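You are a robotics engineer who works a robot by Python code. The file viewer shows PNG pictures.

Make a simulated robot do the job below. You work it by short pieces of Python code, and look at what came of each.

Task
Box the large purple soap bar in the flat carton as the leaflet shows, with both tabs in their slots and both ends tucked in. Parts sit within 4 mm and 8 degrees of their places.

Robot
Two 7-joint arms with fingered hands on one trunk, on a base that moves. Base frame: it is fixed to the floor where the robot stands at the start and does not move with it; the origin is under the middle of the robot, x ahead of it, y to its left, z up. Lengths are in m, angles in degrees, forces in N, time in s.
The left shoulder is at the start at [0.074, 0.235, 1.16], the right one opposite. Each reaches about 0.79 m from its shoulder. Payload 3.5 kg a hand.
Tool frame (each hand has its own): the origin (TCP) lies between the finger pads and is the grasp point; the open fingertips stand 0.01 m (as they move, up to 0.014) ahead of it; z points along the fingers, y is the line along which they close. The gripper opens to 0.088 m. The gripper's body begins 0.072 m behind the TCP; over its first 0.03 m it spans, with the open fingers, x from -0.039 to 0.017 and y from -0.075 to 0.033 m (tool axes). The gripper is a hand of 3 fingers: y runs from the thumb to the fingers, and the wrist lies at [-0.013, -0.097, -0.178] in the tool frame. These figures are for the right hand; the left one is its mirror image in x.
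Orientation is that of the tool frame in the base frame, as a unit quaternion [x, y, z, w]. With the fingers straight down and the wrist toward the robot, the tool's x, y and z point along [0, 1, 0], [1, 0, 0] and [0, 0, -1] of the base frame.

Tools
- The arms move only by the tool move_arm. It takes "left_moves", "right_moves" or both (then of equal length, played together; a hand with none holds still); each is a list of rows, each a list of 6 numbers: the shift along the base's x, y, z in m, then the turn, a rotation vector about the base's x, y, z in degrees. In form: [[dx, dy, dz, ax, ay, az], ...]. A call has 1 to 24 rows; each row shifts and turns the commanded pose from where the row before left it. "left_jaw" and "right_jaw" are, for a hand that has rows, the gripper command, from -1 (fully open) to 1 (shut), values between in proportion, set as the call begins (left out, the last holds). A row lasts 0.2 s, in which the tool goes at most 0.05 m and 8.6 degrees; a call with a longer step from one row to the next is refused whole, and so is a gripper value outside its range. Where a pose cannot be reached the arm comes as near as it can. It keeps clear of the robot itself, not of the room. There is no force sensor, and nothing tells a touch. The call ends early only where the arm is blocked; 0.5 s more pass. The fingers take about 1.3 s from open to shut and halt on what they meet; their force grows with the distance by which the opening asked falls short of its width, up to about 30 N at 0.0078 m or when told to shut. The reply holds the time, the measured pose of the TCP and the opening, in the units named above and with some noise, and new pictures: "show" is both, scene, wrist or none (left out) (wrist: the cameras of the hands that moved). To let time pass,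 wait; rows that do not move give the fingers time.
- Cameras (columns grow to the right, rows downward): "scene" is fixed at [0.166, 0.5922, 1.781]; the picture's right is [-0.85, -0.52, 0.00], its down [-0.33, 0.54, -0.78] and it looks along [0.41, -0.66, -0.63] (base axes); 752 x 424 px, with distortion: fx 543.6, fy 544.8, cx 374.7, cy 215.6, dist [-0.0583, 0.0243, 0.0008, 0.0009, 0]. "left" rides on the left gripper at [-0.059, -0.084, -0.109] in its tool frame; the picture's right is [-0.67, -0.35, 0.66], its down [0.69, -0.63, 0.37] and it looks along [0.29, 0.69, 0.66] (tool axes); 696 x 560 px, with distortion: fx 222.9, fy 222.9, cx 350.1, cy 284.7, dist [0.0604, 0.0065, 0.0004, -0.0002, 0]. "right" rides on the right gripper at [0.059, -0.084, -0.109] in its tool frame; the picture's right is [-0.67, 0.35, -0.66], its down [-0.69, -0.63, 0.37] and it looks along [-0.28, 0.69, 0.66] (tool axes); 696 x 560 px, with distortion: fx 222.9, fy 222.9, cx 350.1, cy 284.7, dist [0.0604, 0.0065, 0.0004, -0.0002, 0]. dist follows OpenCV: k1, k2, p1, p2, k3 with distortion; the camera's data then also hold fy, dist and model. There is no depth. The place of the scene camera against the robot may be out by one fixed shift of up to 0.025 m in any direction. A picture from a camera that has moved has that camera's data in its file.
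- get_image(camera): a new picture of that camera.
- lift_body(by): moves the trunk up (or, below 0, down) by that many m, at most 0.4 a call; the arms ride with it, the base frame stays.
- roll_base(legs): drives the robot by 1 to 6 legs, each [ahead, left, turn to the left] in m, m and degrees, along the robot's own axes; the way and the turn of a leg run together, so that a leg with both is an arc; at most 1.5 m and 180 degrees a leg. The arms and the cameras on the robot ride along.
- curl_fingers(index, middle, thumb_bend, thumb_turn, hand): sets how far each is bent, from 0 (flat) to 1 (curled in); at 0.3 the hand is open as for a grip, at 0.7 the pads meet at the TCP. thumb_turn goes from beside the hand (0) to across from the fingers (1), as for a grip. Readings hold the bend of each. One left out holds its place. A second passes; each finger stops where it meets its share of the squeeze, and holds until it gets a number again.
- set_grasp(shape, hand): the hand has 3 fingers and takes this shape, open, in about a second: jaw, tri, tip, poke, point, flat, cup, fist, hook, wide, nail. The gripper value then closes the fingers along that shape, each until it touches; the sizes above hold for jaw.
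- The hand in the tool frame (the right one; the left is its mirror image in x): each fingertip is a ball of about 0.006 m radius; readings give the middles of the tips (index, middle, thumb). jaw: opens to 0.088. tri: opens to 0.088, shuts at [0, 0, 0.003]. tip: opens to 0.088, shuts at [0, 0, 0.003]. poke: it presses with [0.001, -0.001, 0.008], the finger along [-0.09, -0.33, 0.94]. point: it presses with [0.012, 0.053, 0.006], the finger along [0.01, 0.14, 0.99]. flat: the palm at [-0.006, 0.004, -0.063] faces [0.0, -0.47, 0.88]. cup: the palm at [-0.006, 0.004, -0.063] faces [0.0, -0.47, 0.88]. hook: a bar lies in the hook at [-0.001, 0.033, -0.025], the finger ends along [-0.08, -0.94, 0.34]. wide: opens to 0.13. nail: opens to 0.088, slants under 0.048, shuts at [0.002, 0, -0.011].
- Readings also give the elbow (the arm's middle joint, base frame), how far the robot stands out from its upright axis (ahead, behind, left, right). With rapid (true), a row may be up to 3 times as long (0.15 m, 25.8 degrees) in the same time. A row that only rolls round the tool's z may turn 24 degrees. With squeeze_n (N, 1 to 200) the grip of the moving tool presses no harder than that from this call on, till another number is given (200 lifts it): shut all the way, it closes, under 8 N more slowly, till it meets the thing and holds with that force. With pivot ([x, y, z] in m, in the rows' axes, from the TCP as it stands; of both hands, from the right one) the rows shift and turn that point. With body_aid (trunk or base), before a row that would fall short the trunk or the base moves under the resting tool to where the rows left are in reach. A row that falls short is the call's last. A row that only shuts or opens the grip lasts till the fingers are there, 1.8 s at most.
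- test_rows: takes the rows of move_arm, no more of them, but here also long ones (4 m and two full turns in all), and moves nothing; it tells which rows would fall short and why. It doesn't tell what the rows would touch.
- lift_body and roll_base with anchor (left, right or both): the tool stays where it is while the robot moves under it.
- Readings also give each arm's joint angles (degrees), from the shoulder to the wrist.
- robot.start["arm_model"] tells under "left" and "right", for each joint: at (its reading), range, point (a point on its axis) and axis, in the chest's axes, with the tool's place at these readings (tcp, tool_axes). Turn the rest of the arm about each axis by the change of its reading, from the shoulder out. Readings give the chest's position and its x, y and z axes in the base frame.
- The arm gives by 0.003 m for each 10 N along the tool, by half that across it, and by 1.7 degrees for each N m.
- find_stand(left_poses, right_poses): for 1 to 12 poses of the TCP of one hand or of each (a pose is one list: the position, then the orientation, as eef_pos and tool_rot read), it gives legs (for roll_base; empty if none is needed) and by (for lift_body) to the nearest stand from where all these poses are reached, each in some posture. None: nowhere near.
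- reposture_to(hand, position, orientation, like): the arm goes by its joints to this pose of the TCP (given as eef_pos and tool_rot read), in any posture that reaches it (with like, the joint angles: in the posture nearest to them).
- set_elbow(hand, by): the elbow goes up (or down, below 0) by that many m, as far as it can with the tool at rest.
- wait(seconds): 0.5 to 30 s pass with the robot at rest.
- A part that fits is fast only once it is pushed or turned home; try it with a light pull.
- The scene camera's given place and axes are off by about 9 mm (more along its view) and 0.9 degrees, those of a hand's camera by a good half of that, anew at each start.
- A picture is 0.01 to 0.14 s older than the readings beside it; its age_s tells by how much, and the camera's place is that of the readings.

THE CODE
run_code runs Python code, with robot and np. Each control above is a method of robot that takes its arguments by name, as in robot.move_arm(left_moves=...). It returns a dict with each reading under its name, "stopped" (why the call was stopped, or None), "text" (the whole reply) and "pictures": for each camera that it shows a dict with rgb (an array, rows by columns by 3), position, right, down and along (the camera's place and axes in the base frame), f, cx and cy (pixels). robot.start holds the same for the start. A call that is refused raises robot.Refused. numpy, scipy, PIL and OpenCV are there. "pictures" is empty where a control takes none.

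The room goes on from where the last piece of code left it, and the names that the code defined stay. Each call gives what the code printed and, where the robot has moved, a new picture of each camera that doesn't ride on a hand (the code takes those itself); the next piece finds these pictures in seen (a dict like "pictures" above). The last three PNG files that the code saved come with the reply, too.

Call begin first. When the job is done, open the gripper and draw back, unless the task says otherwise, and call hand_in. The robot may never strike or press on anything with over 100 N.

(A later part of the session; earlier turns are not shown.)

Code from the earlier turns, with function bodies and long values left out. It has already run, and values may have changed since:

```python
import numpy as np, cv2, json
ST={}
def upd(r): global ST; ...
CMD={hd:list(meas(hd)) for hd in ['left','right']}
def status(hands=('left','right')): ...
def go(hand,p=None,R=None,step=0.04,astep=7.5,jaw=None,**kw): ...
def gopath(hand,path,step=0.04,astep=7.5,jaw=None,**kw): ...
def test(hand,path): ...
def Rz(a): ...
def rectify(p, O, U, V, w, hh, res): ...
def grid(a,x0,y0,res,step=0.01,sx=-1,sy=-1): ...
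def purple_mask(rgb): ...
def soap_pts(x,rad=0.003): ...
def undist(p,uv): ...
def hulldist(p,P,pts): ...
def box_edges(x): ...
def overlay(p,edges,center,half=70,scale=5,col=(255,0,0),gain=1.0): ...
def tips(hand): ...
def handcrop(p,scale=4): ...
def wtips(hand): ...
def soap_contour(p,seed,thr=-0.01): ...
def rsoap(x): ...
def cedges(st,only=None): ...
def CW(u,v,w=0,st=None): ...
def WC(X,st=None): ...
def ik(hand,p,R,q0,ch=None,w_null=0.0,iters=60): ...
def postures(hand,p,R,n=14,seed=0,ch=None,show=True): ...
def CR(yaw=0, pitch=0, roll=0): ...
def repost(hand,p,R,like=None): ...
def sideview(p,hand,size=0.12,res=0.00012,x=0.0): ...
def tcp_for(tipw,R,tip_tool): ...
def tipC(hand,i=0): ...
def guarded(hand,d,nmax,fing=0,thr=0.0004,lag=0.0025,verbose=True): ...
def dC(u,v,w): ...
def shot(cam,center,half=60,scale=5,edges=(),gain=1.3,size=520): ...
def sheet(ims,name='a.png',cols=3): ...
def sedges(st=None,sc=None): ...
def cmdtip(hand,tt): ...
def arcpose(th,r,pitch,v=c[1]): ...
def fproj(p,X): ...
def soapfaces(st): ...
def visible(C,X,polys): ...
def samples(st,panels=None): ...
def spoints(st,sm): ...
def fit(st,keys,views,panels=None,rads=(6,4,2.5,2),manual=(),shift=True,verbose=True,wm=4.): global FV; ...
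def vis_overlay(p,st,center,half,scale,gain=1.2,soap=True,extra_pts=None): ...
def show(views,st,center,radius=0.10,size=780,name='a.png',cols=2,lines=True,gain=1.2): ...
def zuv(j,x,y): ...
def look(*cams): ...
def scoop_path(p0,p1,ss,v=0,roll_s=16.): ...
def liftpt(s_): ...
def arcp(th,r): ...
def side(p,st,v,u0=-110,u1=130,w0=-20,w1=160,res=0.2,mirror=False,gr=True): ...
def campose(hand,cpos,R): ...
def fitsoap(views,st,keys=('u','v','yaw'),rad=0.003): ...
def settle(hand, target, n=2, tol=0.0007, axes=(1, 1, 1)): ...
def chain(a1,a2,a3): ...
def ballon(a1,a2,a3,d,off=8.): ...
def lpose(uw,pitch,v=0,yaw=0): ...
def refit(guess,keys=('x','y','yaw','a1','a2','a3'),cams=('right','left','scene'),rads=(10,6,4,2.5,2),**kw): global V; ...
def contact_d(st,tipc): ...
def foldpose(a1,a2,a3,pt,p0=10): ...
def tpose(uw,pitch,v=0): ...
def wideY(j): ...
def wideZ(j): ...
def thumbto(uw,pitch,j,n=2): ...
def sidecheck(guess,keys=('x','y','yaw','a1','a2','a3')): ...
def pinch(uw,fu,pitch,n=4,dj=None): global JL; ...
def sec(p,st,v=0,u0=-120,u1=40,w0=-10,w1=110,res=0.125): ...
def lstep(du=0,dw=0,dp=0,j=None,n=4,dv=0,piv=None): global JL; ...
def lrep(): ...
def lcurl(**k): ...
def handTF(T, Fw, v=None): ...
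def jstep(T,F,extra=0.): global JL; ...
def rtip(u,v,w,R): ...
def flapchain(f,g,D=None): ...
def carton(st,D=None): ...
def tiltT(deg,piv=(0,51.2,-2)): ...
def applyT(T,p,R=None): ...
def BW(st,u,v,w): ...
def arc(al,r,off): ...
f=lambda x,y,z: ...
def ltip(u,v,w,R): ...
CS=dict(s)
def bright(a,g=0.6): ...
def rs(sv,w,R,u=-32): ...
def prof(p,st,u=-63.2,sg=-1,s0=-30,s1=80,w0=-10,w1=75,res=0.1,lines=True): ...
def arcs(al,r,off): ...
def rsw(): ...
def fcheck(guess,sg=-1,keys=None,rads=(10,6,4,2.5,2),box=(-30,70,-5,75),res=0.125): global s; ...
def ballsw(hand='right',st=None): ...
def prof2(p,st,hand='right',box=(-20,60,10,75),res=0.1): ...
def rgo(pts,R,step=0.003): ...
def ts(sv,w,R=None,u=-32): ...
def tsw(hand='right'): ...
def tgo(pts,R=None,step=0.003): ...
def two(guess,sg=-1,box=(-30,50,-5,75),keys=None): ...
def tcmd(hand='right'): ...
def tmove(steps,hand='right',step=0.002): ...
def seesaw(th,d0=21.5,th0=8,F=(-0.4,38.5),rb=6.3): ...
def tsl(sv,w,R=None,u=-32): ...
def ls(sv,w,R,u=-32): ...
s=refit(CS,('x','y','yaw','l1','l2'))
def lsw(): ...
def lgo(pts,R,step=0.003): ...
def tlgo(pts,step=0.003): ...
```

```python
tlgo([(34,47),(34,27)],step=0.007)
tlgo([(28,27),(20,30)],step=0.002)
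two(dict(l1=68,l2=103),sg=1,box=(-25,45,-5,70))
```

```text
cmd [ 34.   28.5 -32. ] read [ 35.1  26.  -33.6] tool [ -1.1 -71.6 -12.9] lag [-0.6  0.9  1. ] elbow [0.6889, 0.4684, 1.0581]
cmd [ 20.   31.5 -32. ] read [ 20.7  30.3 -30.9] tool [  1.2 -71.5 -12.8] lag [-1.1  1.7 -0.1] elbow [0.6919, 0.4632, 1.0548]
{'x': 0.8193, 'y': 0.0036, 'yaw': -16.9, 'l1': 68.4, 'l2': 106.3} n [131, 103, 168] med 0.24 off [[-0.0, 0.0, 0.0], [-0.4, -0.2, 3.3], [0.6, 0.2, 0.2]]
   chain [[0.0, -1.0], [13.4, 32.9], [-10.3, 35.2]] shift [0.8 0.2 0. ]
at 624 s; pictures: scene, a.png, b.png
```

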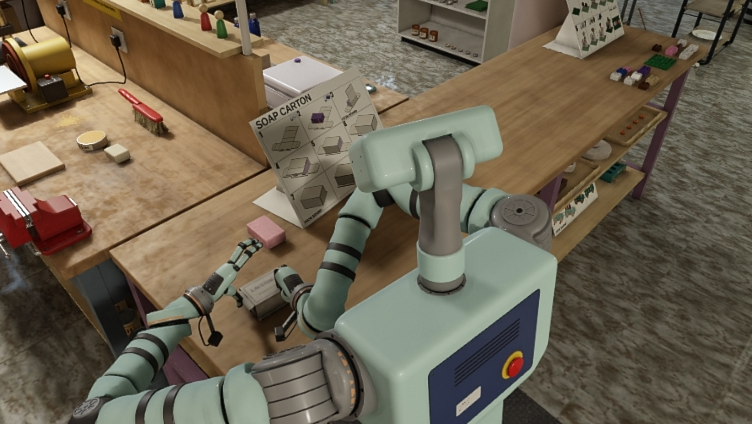

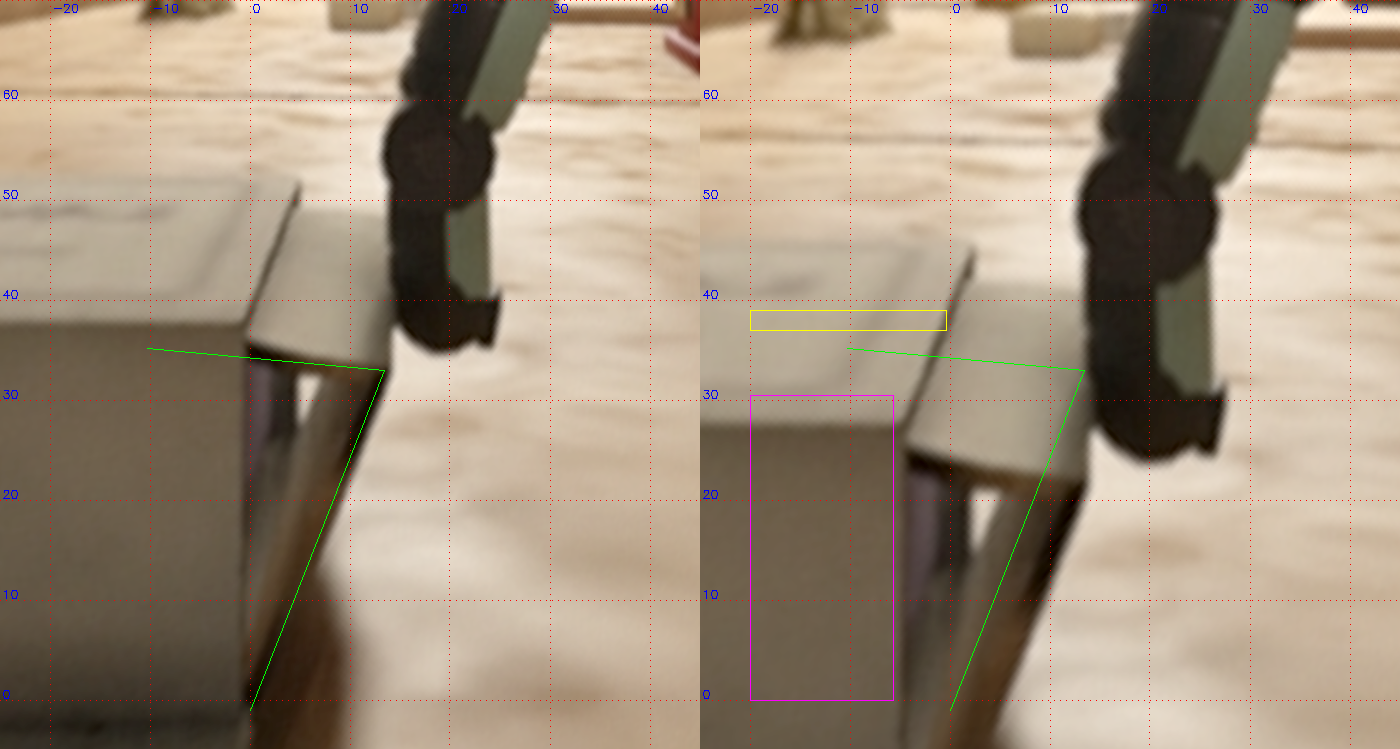

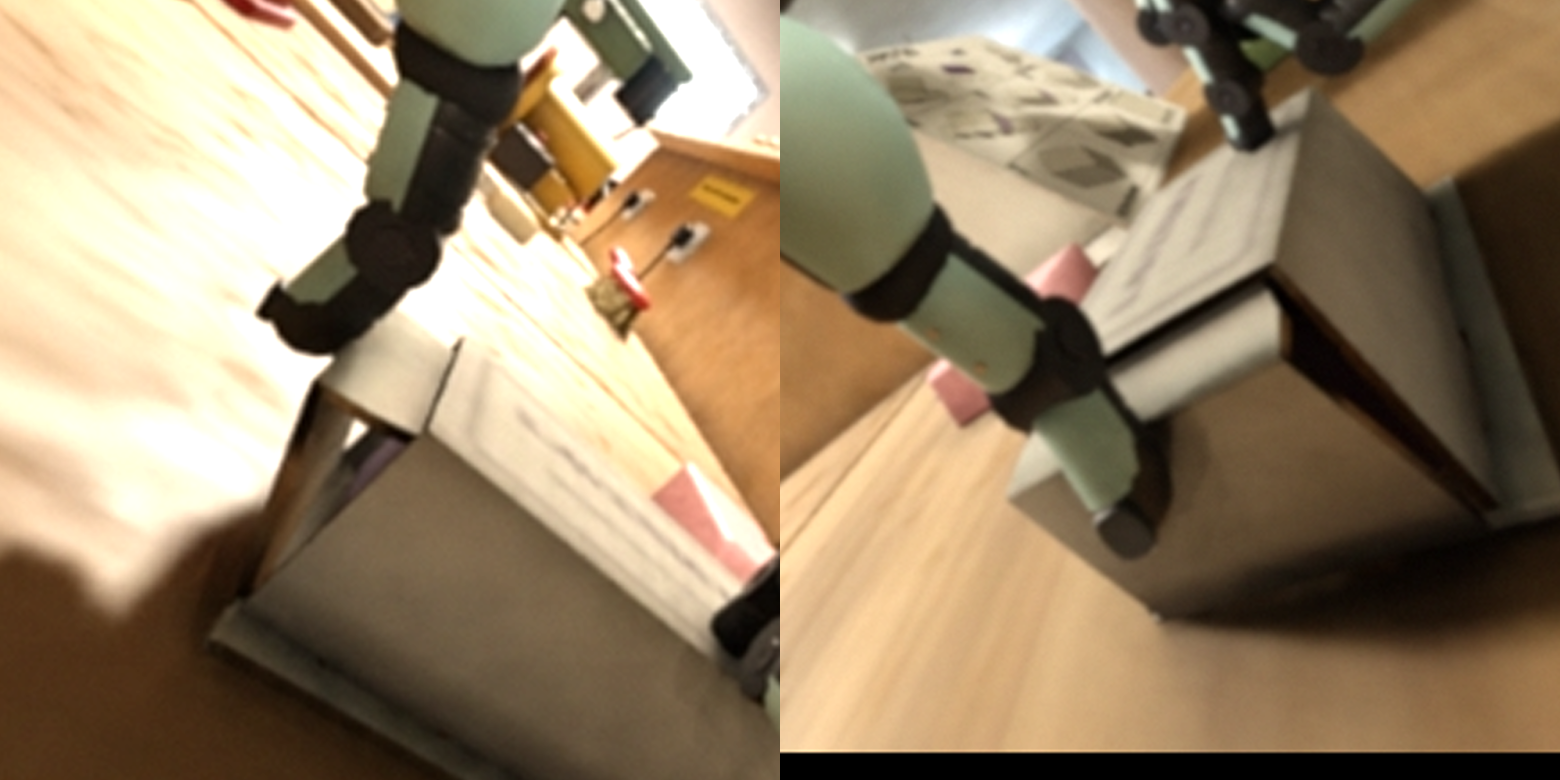

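```python
p,R=CMD['right'];go('right',p+[0,0,-0.0015],R,step=0.002)
tmove([(-7,1.0),(-6,0)],hand='left',step=0.0015)
two(dict(l1=87,l2=92),sg=1,box=(-25,45,-5,70),keys=('x','y','yaw','l1'));status()
```

```text
right pos [0.7588 0.003  0.9049] err mm [-0.2  2.3  4. ] rot err [-0.   0.3 -0.2] w 0.0001 q [96.5, 10.7, -104.1, 106.9, 137.7, 151.0, -111.9]
cmd [  7.   32.5 -32. ] read [  7.7  33.3 -31.8] tool [  0.  -70.8 -12.2] lag [-1.1  0.6 -1.9] elbow [0.6954, 0.4563, 1.0538]
{'x': 0.8187, 'y': 0.0026, 'yaw': -17.2, 'l1': 93.3} n [142, 98, 146] med 0.27 off [[-0.9, -0.4, 0.1], [0.0, 0.1, 3.8], [0.5, 0.2, 0.1]]
   chain [[0.0, -1.0], [-2.1, 35.4], [-25.8, 33.2]] shift [ 0.5 -0.9  0. ]
left pos [0.8001 0.0213 0.9489] err mm [ 0.9 -0.9  1.9] rot err [0.4 0.4 0.4] w 0.1295 q [52.5, 60.8, -63.2, 96.7, -0.4, 43.2, 45.1]
right pos [0.7588 0.0031 0.9049] err mm [-0.2  2.4  4. ] rot err [-0.1  0.2 -0.2] w 0.0001 q [96.5, 10.7, -104.1, 106.9, 137.7, 151.0, -111.9]
at 627 s; pictures: scene, a.png, b.png
```

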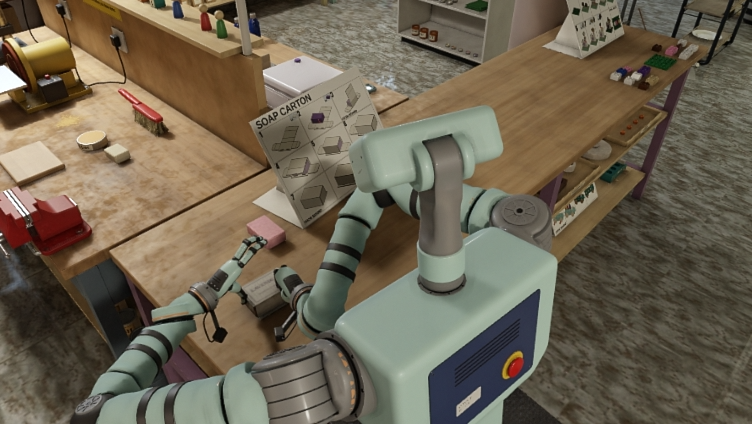

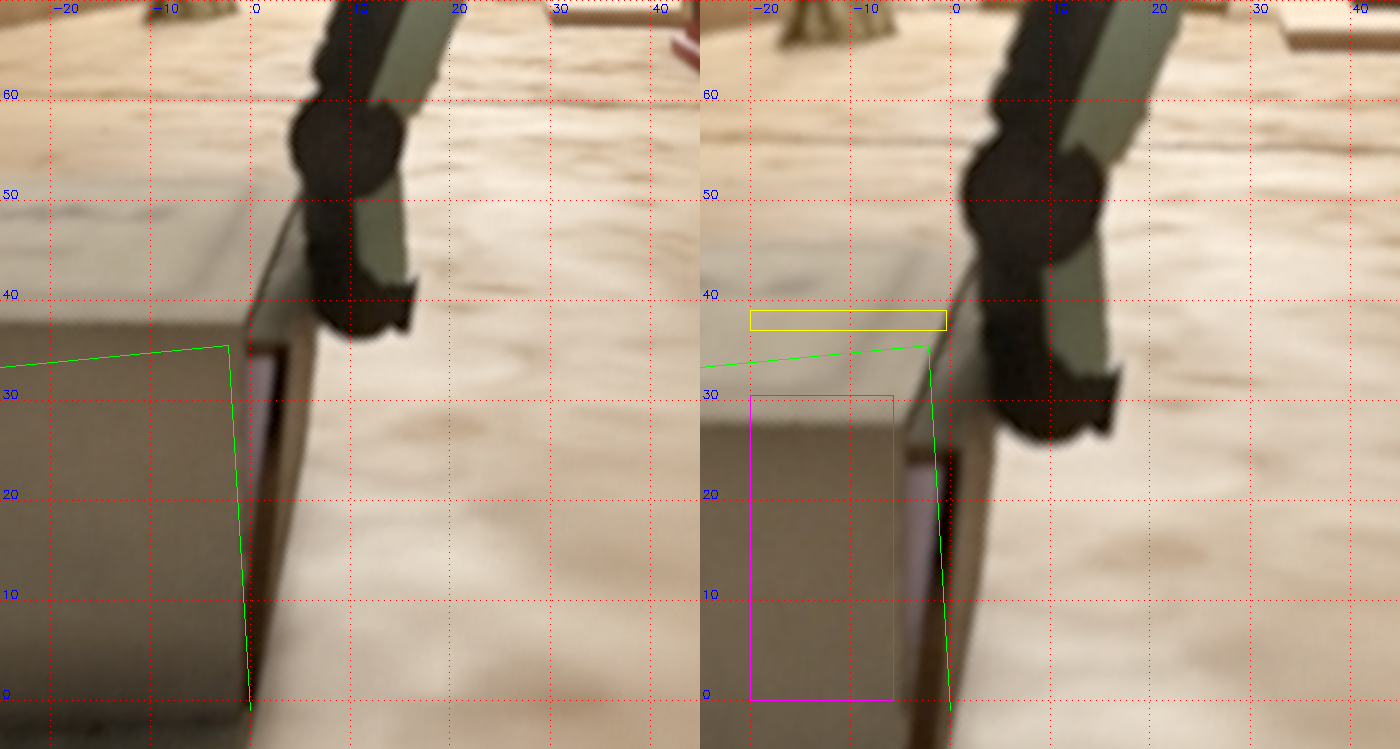

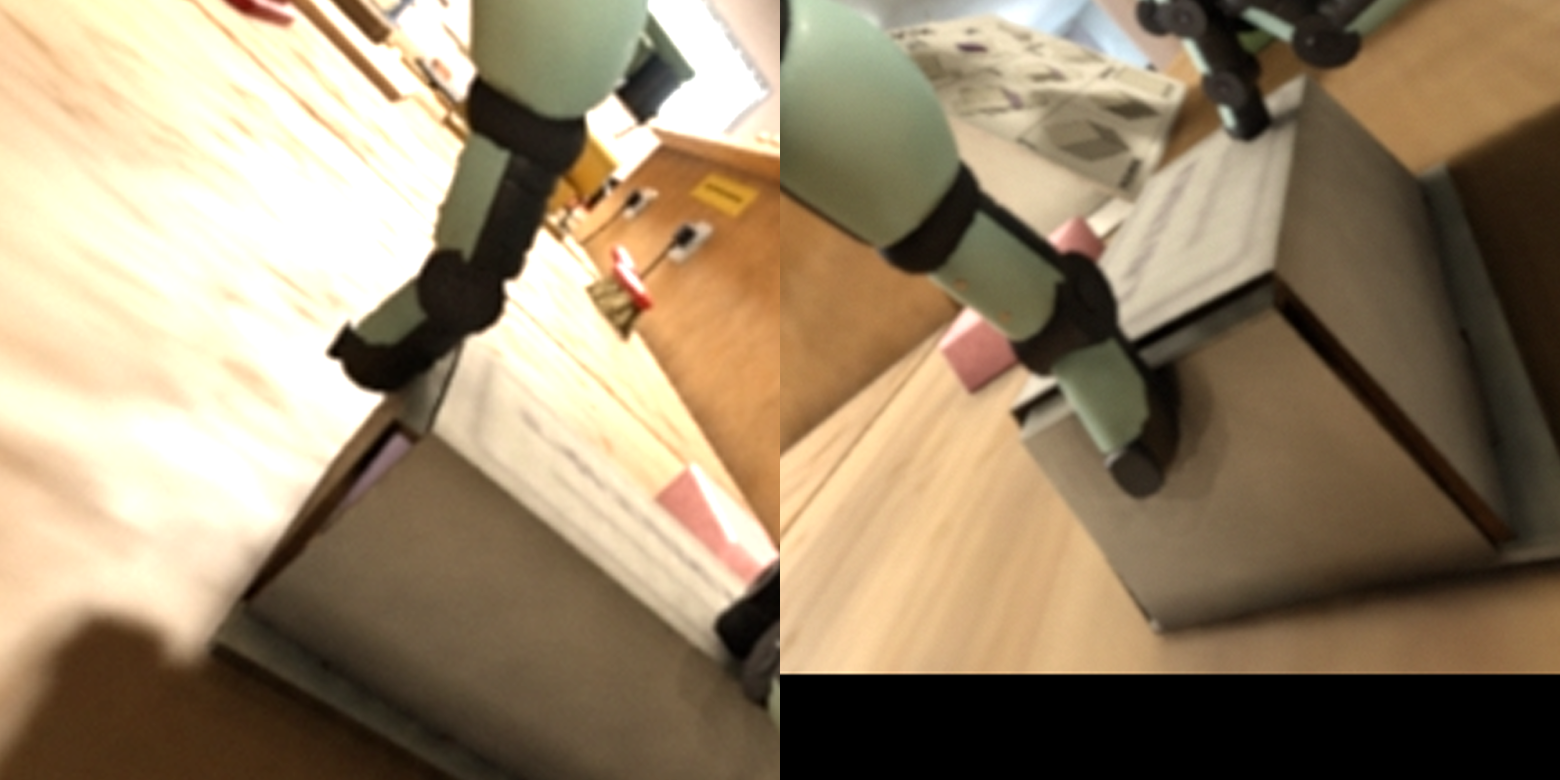

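```python
L5=CR(-80,-66)
gopath('left',[tsl(7.5,31.5,L5)],step=0.002,astep=1.5)
tmove([(-6,0)],hand='left',step=0.0015)
two(dict(l1=89,l2=92),sg=1,box=(-25,45,-5,70),keys=('x','y','yaw'));status()
```

```text
left pos [0.8003 0.0288 0.9522] err mm [ 0.  -1.5  0.2] rot err [0.4 0.2 0.2] w 0.1294 q [47.0, 58.0, -58.5, 93.6, 0.0, 51.7, 37.9]
cmd [  1.5  31.5 -32. ] read [  7.1  31.4 -32.9] tool [  0.1 -71.3 -14.3] lag [-0.  -1.9 -0.4] elbow [0.6833, 0.4526, 1.0272]
{'x': 0.8165, 'y': 0.0006, 'yaw': -19.9} n [128, 97, 163] med 0.27 off [[-0.1, -0.2, -0.3], [0.0, 9.8, 3.0], [0.1, 0.1, -0.1]]
   chain [[0.0, -1.0], [0.6, 35.5], [-23.2, 35.1]] shift [-1.  -3.4  0. ]
left pos [0.7991 0.0264 0.9524] err mm [0.6 1.8 0.4] rot err [0.8 0.1 0.2] w 0.1295 q [47.4, 57.6, -58.8, 93.7, 0.1, 50.6, 38.3]
right pos [0.7589 0.0031 0.9049] err mm [-0.1  2.4  4. ] rot err [-0.1  0.2 -0.2] w 0.0001 q [96.5, 10.7, -104.1, 106.9, 137.7, 151.0, -111.9]
at 630 s; pictures: scene, a.png, b.png
```

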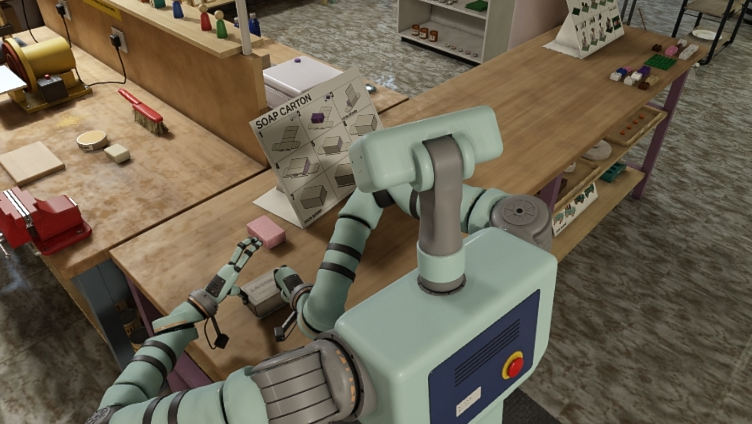

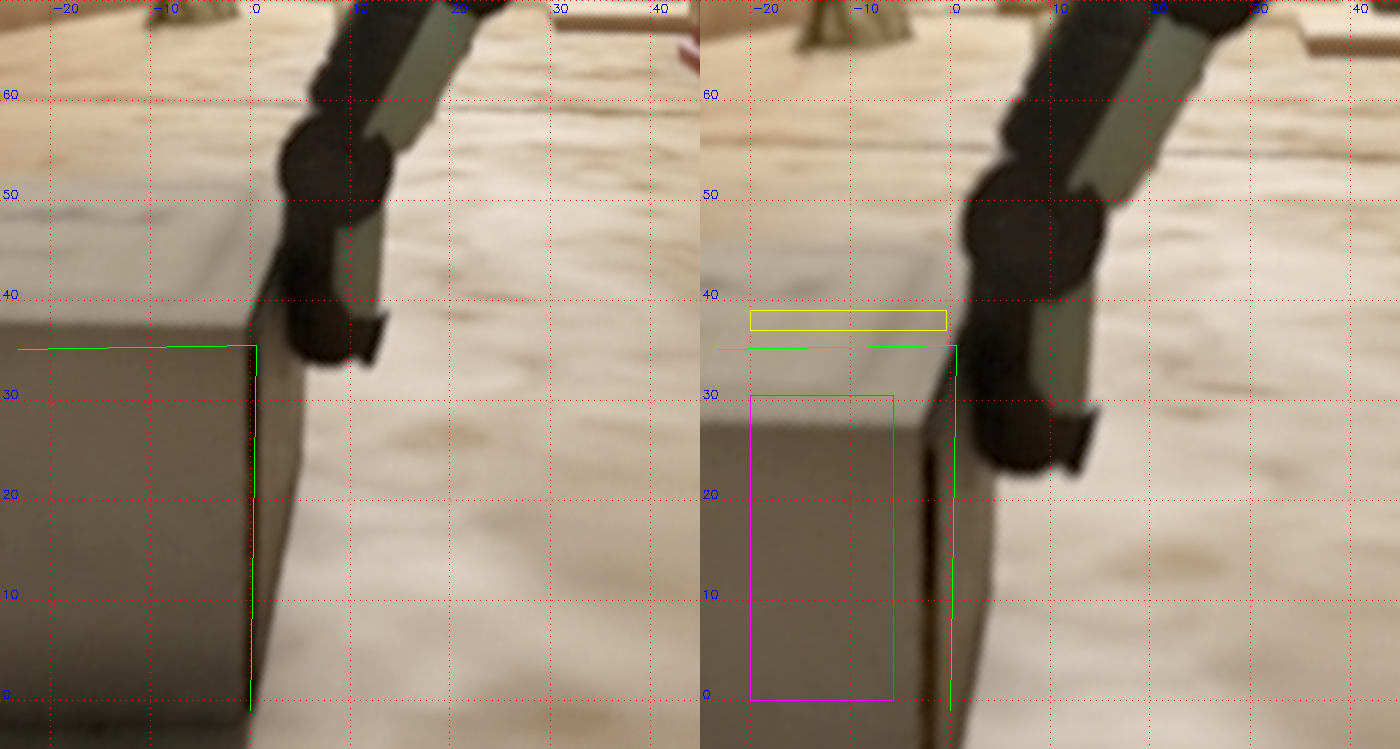

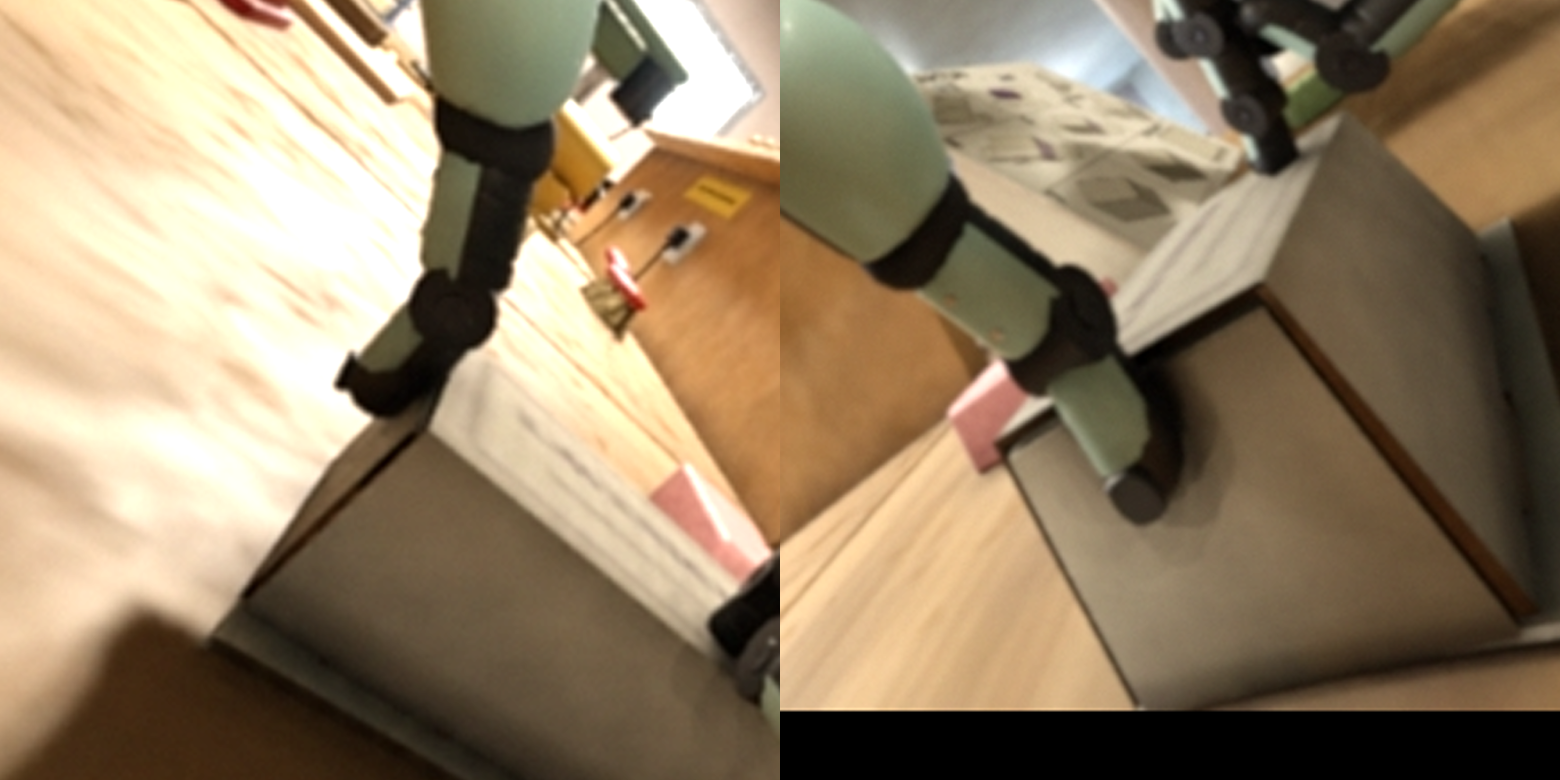

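```python
upd(robot.wait(seconds=2))
tmove([(7,0),(16,2)],hand='left',step=0.003)
upd(robot.wait(seconds=1.5))
s.update(x=0.8187,y=0.0026,yaw=-17.2)
two(dict(l1=89,l2=92),sg=1,box=(-25,45,-5,70),keys=('x','y','yaw'));status()
```

```text
cmd [ 24.5  33.5 -32. ] read [ 26.   31.3 -32. ] tool [ -0.3 -71.1 -12.7] lag [-0.9  0.2  0.9] elbow [0.6805, 0.4643, 1.0344]
{'x': 0.8231, 'y': 0.0014, 'yaw': -17.7} n [148, 75, 167] med 0.25 off [[0.1, 0.2, 1.1], [-0.2, -0.0, 1.1], [5.0, -0.1, 0.1]]
   chain [[0.0, -1.0], [0.6, 35.5], [-23.2, 35.1]] shift [ 5.1 -0.8  0. ]
left pos [0.806  0.0462 0.9529] err mm [ 0.8 -0.4 -1.1] rot err [0.4 0.2 0.1] w 0.1289 q [46.4, 59.9, -58.1, 93.0, -0.6, 54.5, 37.8]
right pos [0.759  0.0031 0.9048] err mm [0.  2.4 3.9] rot err [-0.1  0.2 -0.2] w 0.0001 q [96.4, 10.6, -104.1, 106.8, 137.7, 150.9, -111.9]
at 636 s; pictures: scene, a.png, b.png
```

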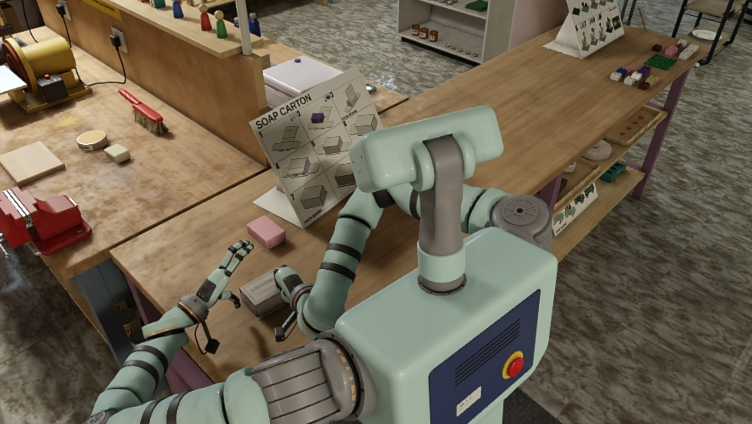

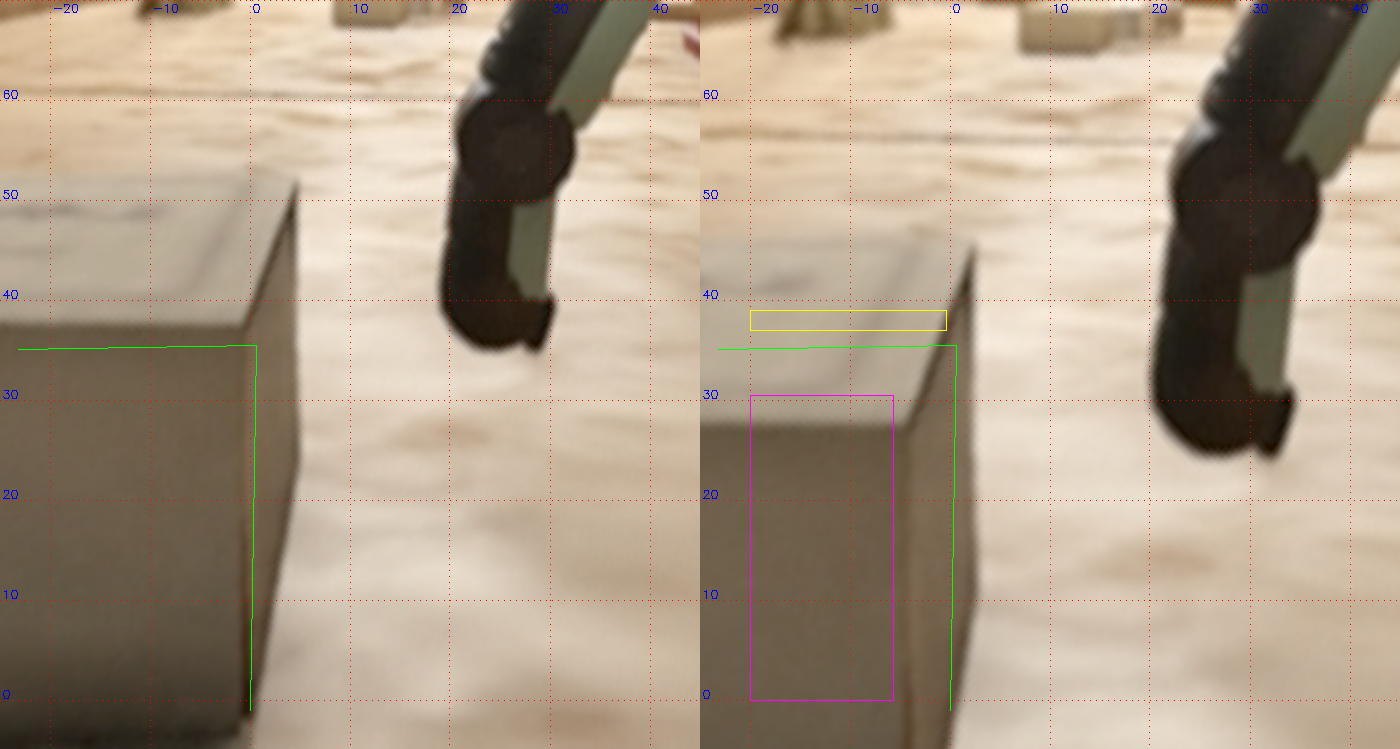

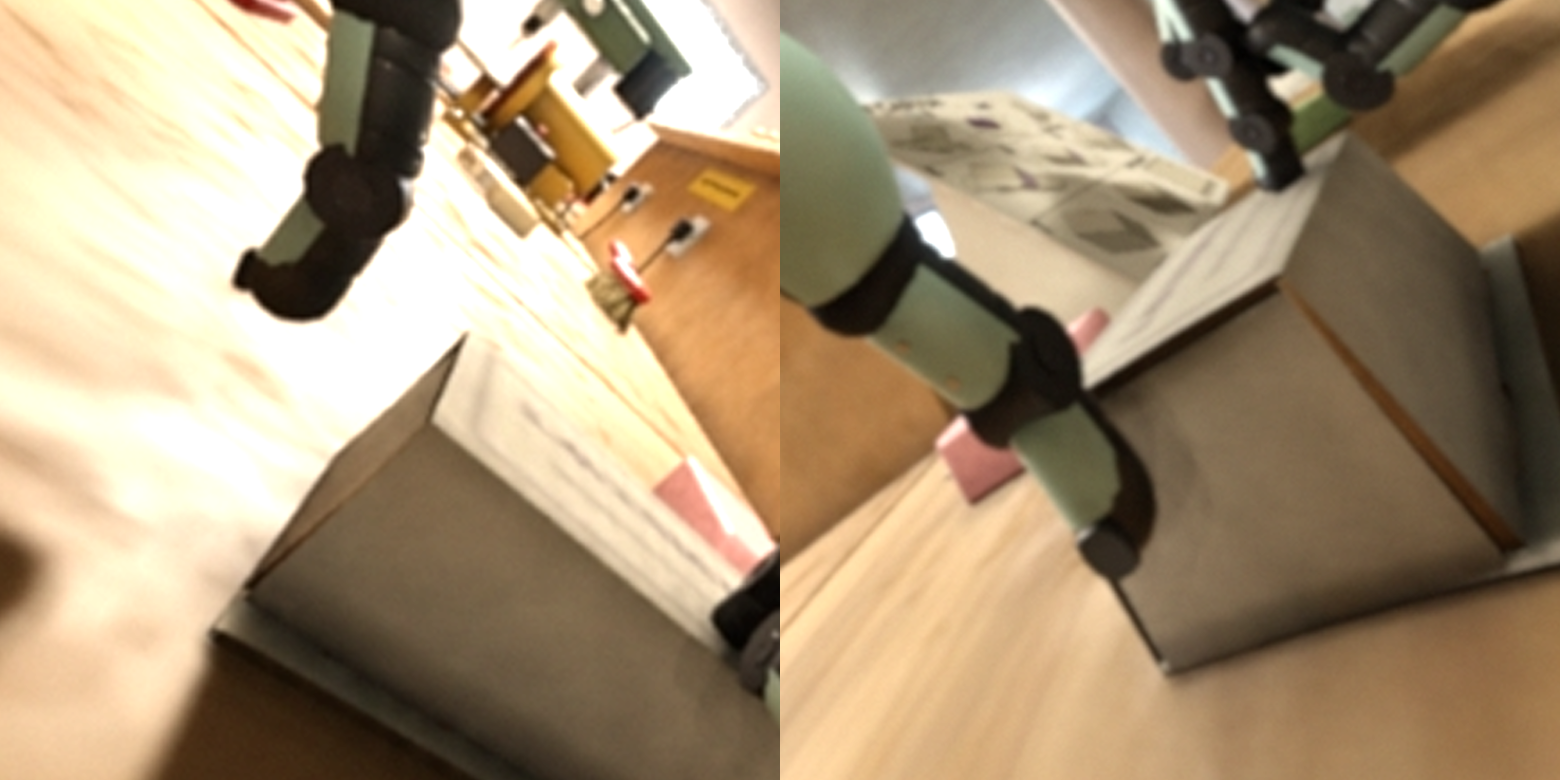

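```python
CS.update(x=0.8187,y=0.0026,yaw=-17.2,l1=90,l2=91)
p,R=CMD['right'];gopath('right',[(p+[0,0,0.007],R),(p+[0,0,0.014],R)],step=0.002)
p,R=CMD['right'];go('right',p+[0,0,0.03],R,step=0.015)
tmove([(15,10),(10,30)],hand='left',step=0.015)
s=refit(CS,('x','y','yaw'))
s2=refit(s,('x','y','yaw','a1','a2','a3'))
show(FV,s,CW(-45,0,15),radius=0.08,name='b.png',lines=False,gain=1.5)
```

```text
right pos [0.7593 0.0026 0.9169] err mm [0.3 1.9 2. ] rot err [ 0.   0.4 -0. ] w 0.0001 q [98.0, 11.5, -103.1, 108.2, 138.6, 151.7, -112.9]
right pos [0.7595 0.0028 0.9467] err mm [0.5 2.1 1.8] rot err [-0.1  0.4 -0.1] w 0.0001 q [101.8, 13.4, -100.6, 111.2, 140.6, 153.4, -115.1]
cmd [ 50.2  73.5 -32.9] read [ 52.2  72.  -32.7] tool [ -0.3 -71.1 -12.7] lag [-1.2 -0.4  0.1] elbow [0.6783, 0.4862, 1.061]
{'x': 0.8184, 'y': 0.0024, 'yaw': -17.5} n [169, 129, 202] med 0.25 off [[-0.7, -0.5, 2.0], [0.1, 1.9, 3.8], [0.3, 0.1, 0.1]]
{'x': 0.8218, 'y': 0.0012, 'yaw': -17.5, 'a1': 95.1, 'a2': 86.4, 'a3': 74.6} n [177, 142, 182] med 0.24 off [[-0.5, -0.8, 1.7], [0.2, 1.9, 3.8], [0.2, 0.1, 0.0]]
at 640 s; pictures: scene, b.png
```

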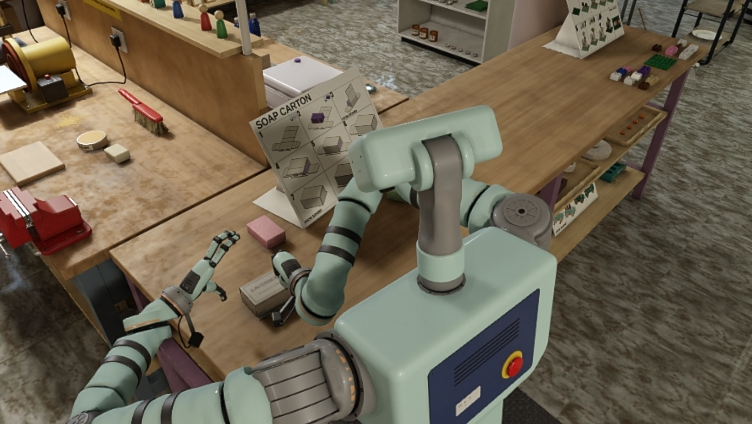

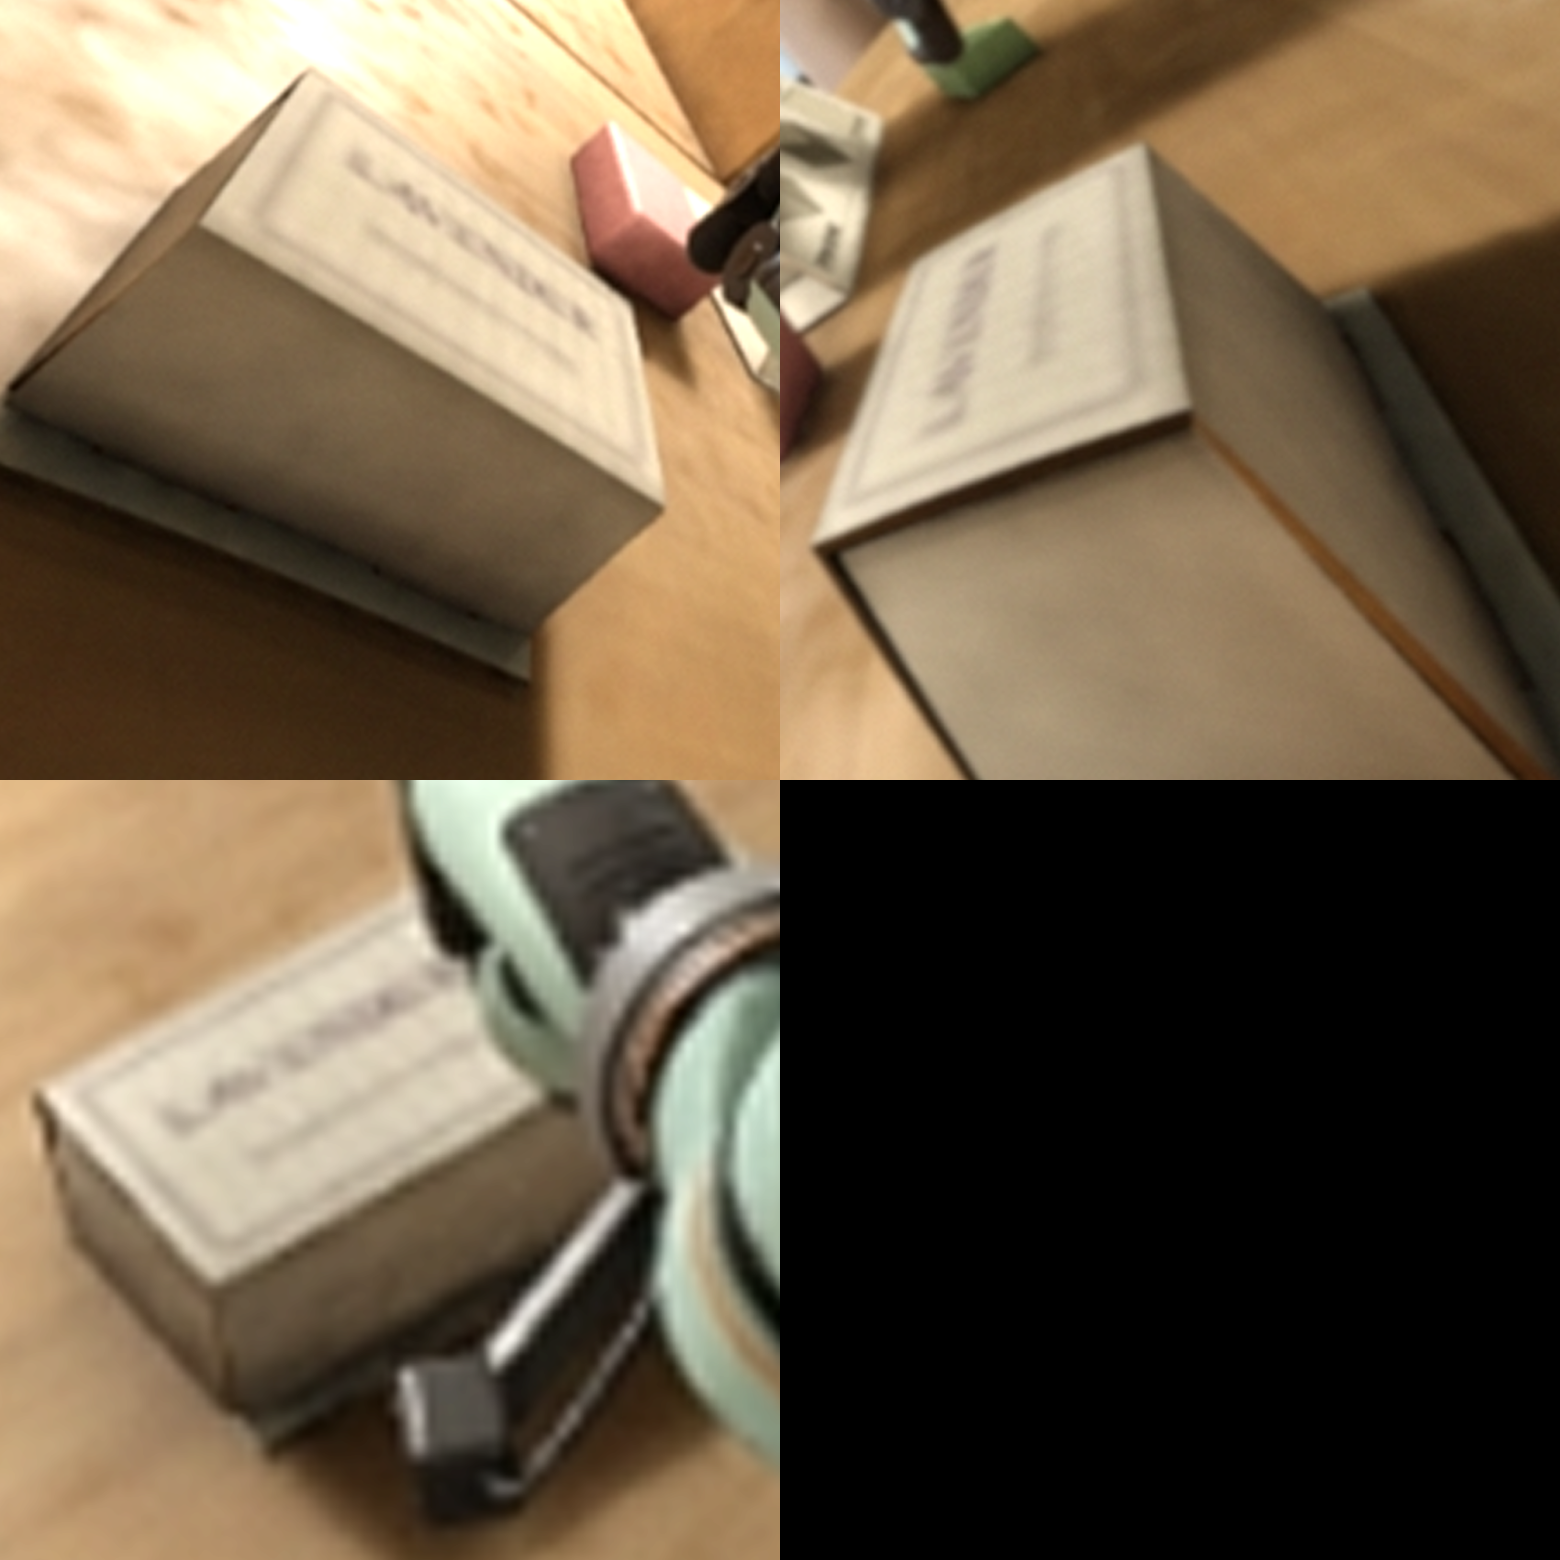

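```python
CS.update(x=s['x'],y=s['y'],yaw=s['yaw'])
RRq=CR(-12,-38)
go('right',*rtip(-20,-60,75,RRq),step=0.02)
V=look('right','left','scene')
s=fit(dict(CS),['x','y','yaw'],V,rads=(6,4,2.5,2))
def front(p,st,u=-65.7,v0=62,v1=-62,w0=-14,w1=48,res=0.08):
    R=Rz(st['yaw']);a=rectify(p,CW(u,v0,w1,st),R.apply([0,-1,0]),[0,0,-1],(v0-v1)/1000,(w1-w0)/1000,res/1000)
    a=np.clip(255*(a/255.)**0.55,0,255).astype(np.uint8)
    return grid(a,-v0/1000,w1/1000,res/1000,sx=1)
sheet([front(FV[0],s)],'a.png',1)
show(FV[:2],s,CW(-60,0,10),radius=0.075,name='b.png',lines=False,gain=2.0)
print(np.round(WC(FV[0]['position'])))
```

```text
right pos [ 0.7813 -0.0483  0.9402] err mm [1.4 2.1 0.8] rot err [-0.   0.8  0.2] w 0.0001 q [96.0, 22.0, -99.1, 112.0, 139.7, 145.5, -114.5]
{'x': 0.8182, 'y': 0.0033, 'yaw': -17.5} n [97, 115, 208] med 0.22 off [[0.1, -0.4, 1.0], [-0.1, 0.1, 2.5], [-0.0, 0.2, -0.0]]
[-147.   28.  114.]
at 641 s; pictures: scene, a.png, b.png
```

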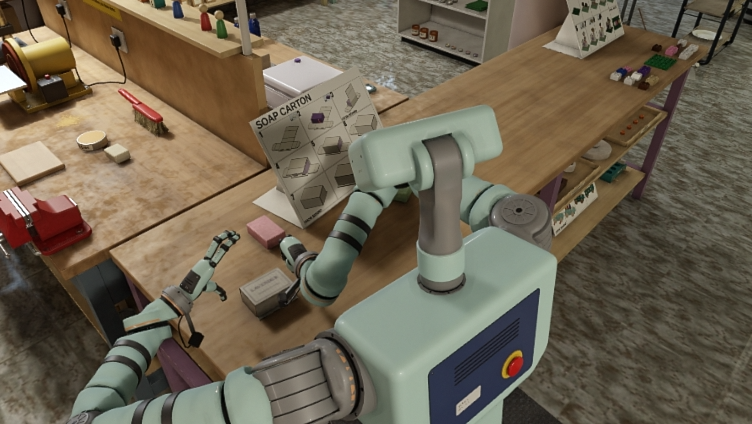

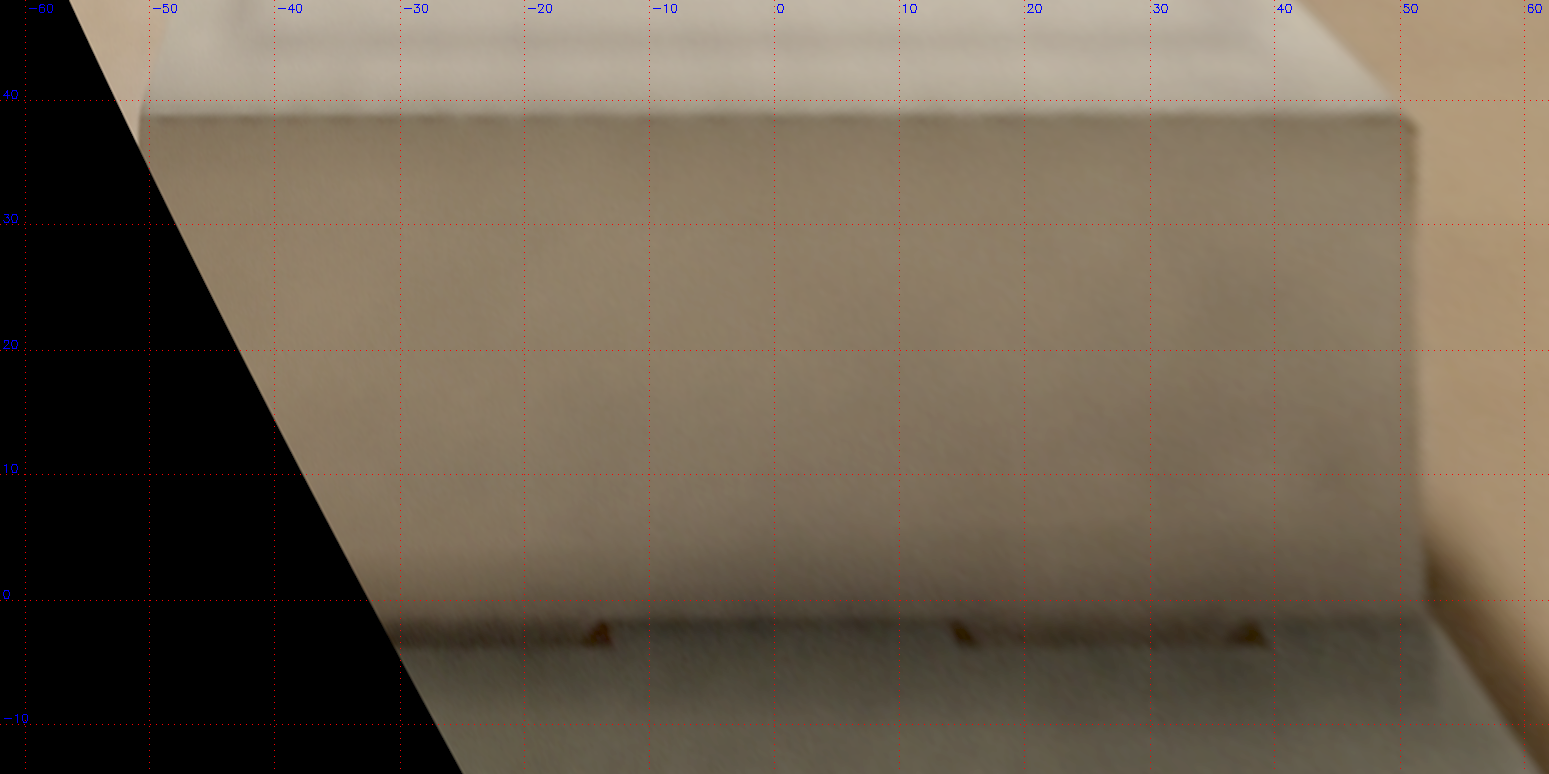

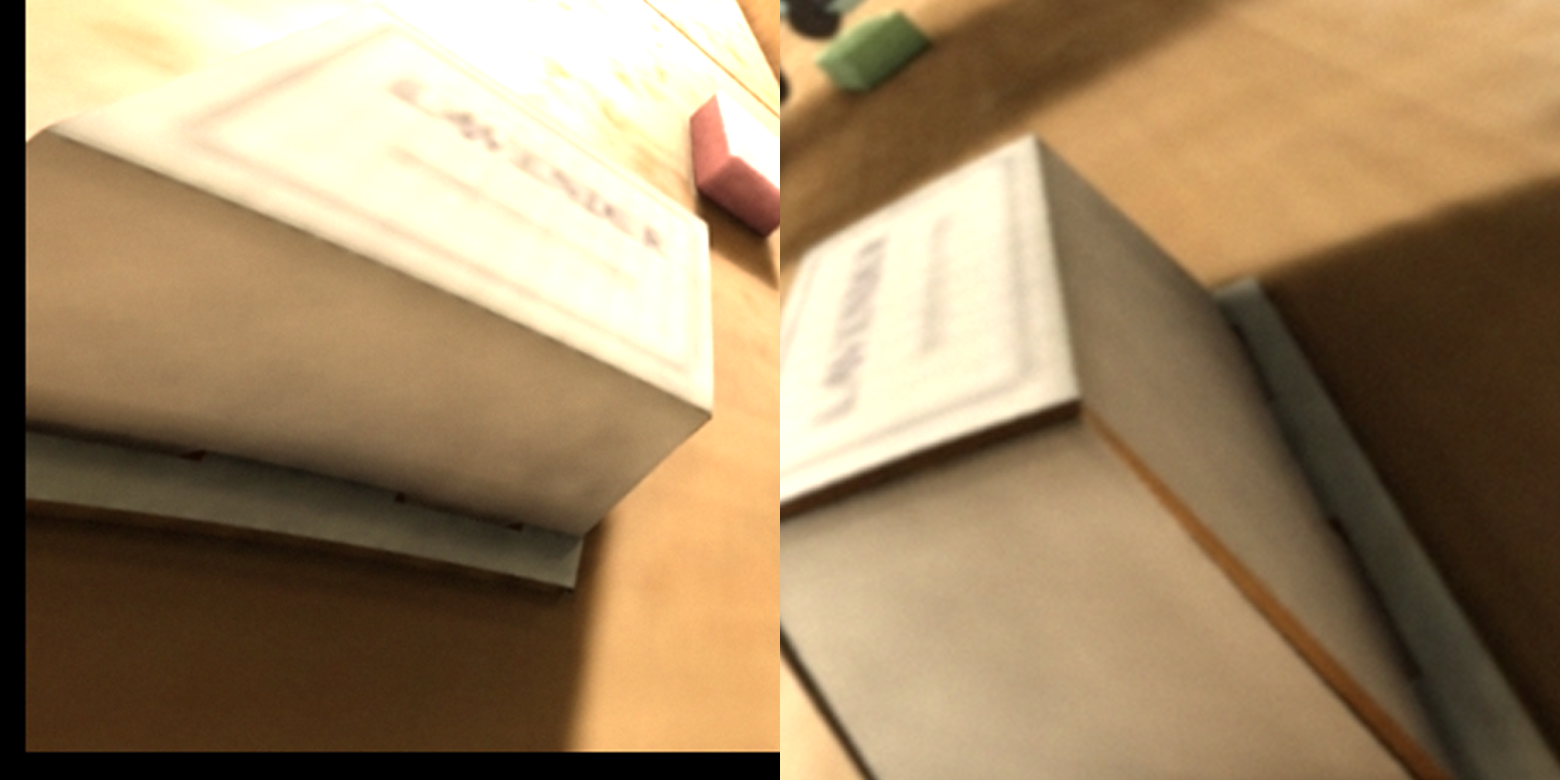

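```python
CS.update(x=s['x'],y=s['y'],yaw=s['yaw'])
R4=CR(80,-58);R5=CR(80,-66);R2=CR(80,-42)
path=[rtip(-50,-90,140,CR(35,-42)),rs(70,140,CR(80,-50))]
print(test('right',path+[ts(45,70,R4),ts(30,31,R5),ts(0,31,R5)])['text'])
gopath('right',path,step=0.03,astep=6);print(ST['right_elbow'])
upd(robot.set_grasp(shape='wide',hand='right'))
gopath('right',[ts(55,75,R4)],step=0.02,astep=5,jaw=-1);print(ST['right_elbow'],tsw())
s=refit(CS,('x','y','yaw'))
show(FV,s,CW(-35,-20,20),radius=0.08,name='b.png',lines=False,gain=1.4)
```

```text
every row is in reach
right fingertips at the last pose, as now bent (base frame): [[0.79, 0.003, 0.953], [0.781, -0.037, 0.967], [0.772, -0.026, 0.965]]
right pos [ 0.7539 -0.1031  1.006 ] err mm [1.2 1.3 1.8] rot err [-0.4  0.1 -0.1] w 0.0001 q [46.5, 53.4, -37.9, 103.5, 148.3, -41.7, -60.0]
[0.4094, -0.3949, 1.0207]
right pos [ 0.7783 -0.0436  0.9919] err mm [0.9 3.4 2.4] rot err [-0.2  0.2  0.2] w 0.1295 q [43.4, 37.5, -35.0, 98.0, 142.1, -41.2, -63.9]
[0.4308, -0.3384, 0.9623] [ 53.9  76.5 -32.8]
{'x': 0.8188, 'y': 0.0024, 'yaw': -17.7} n [122, 130, 178] med 0.24 off [[-1.5, 0.7, 2.6], [0.1, -0.3, 3.0], [0.2, -0.1, 0.4]]
at 647 s; pictures: scene, b.png
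```

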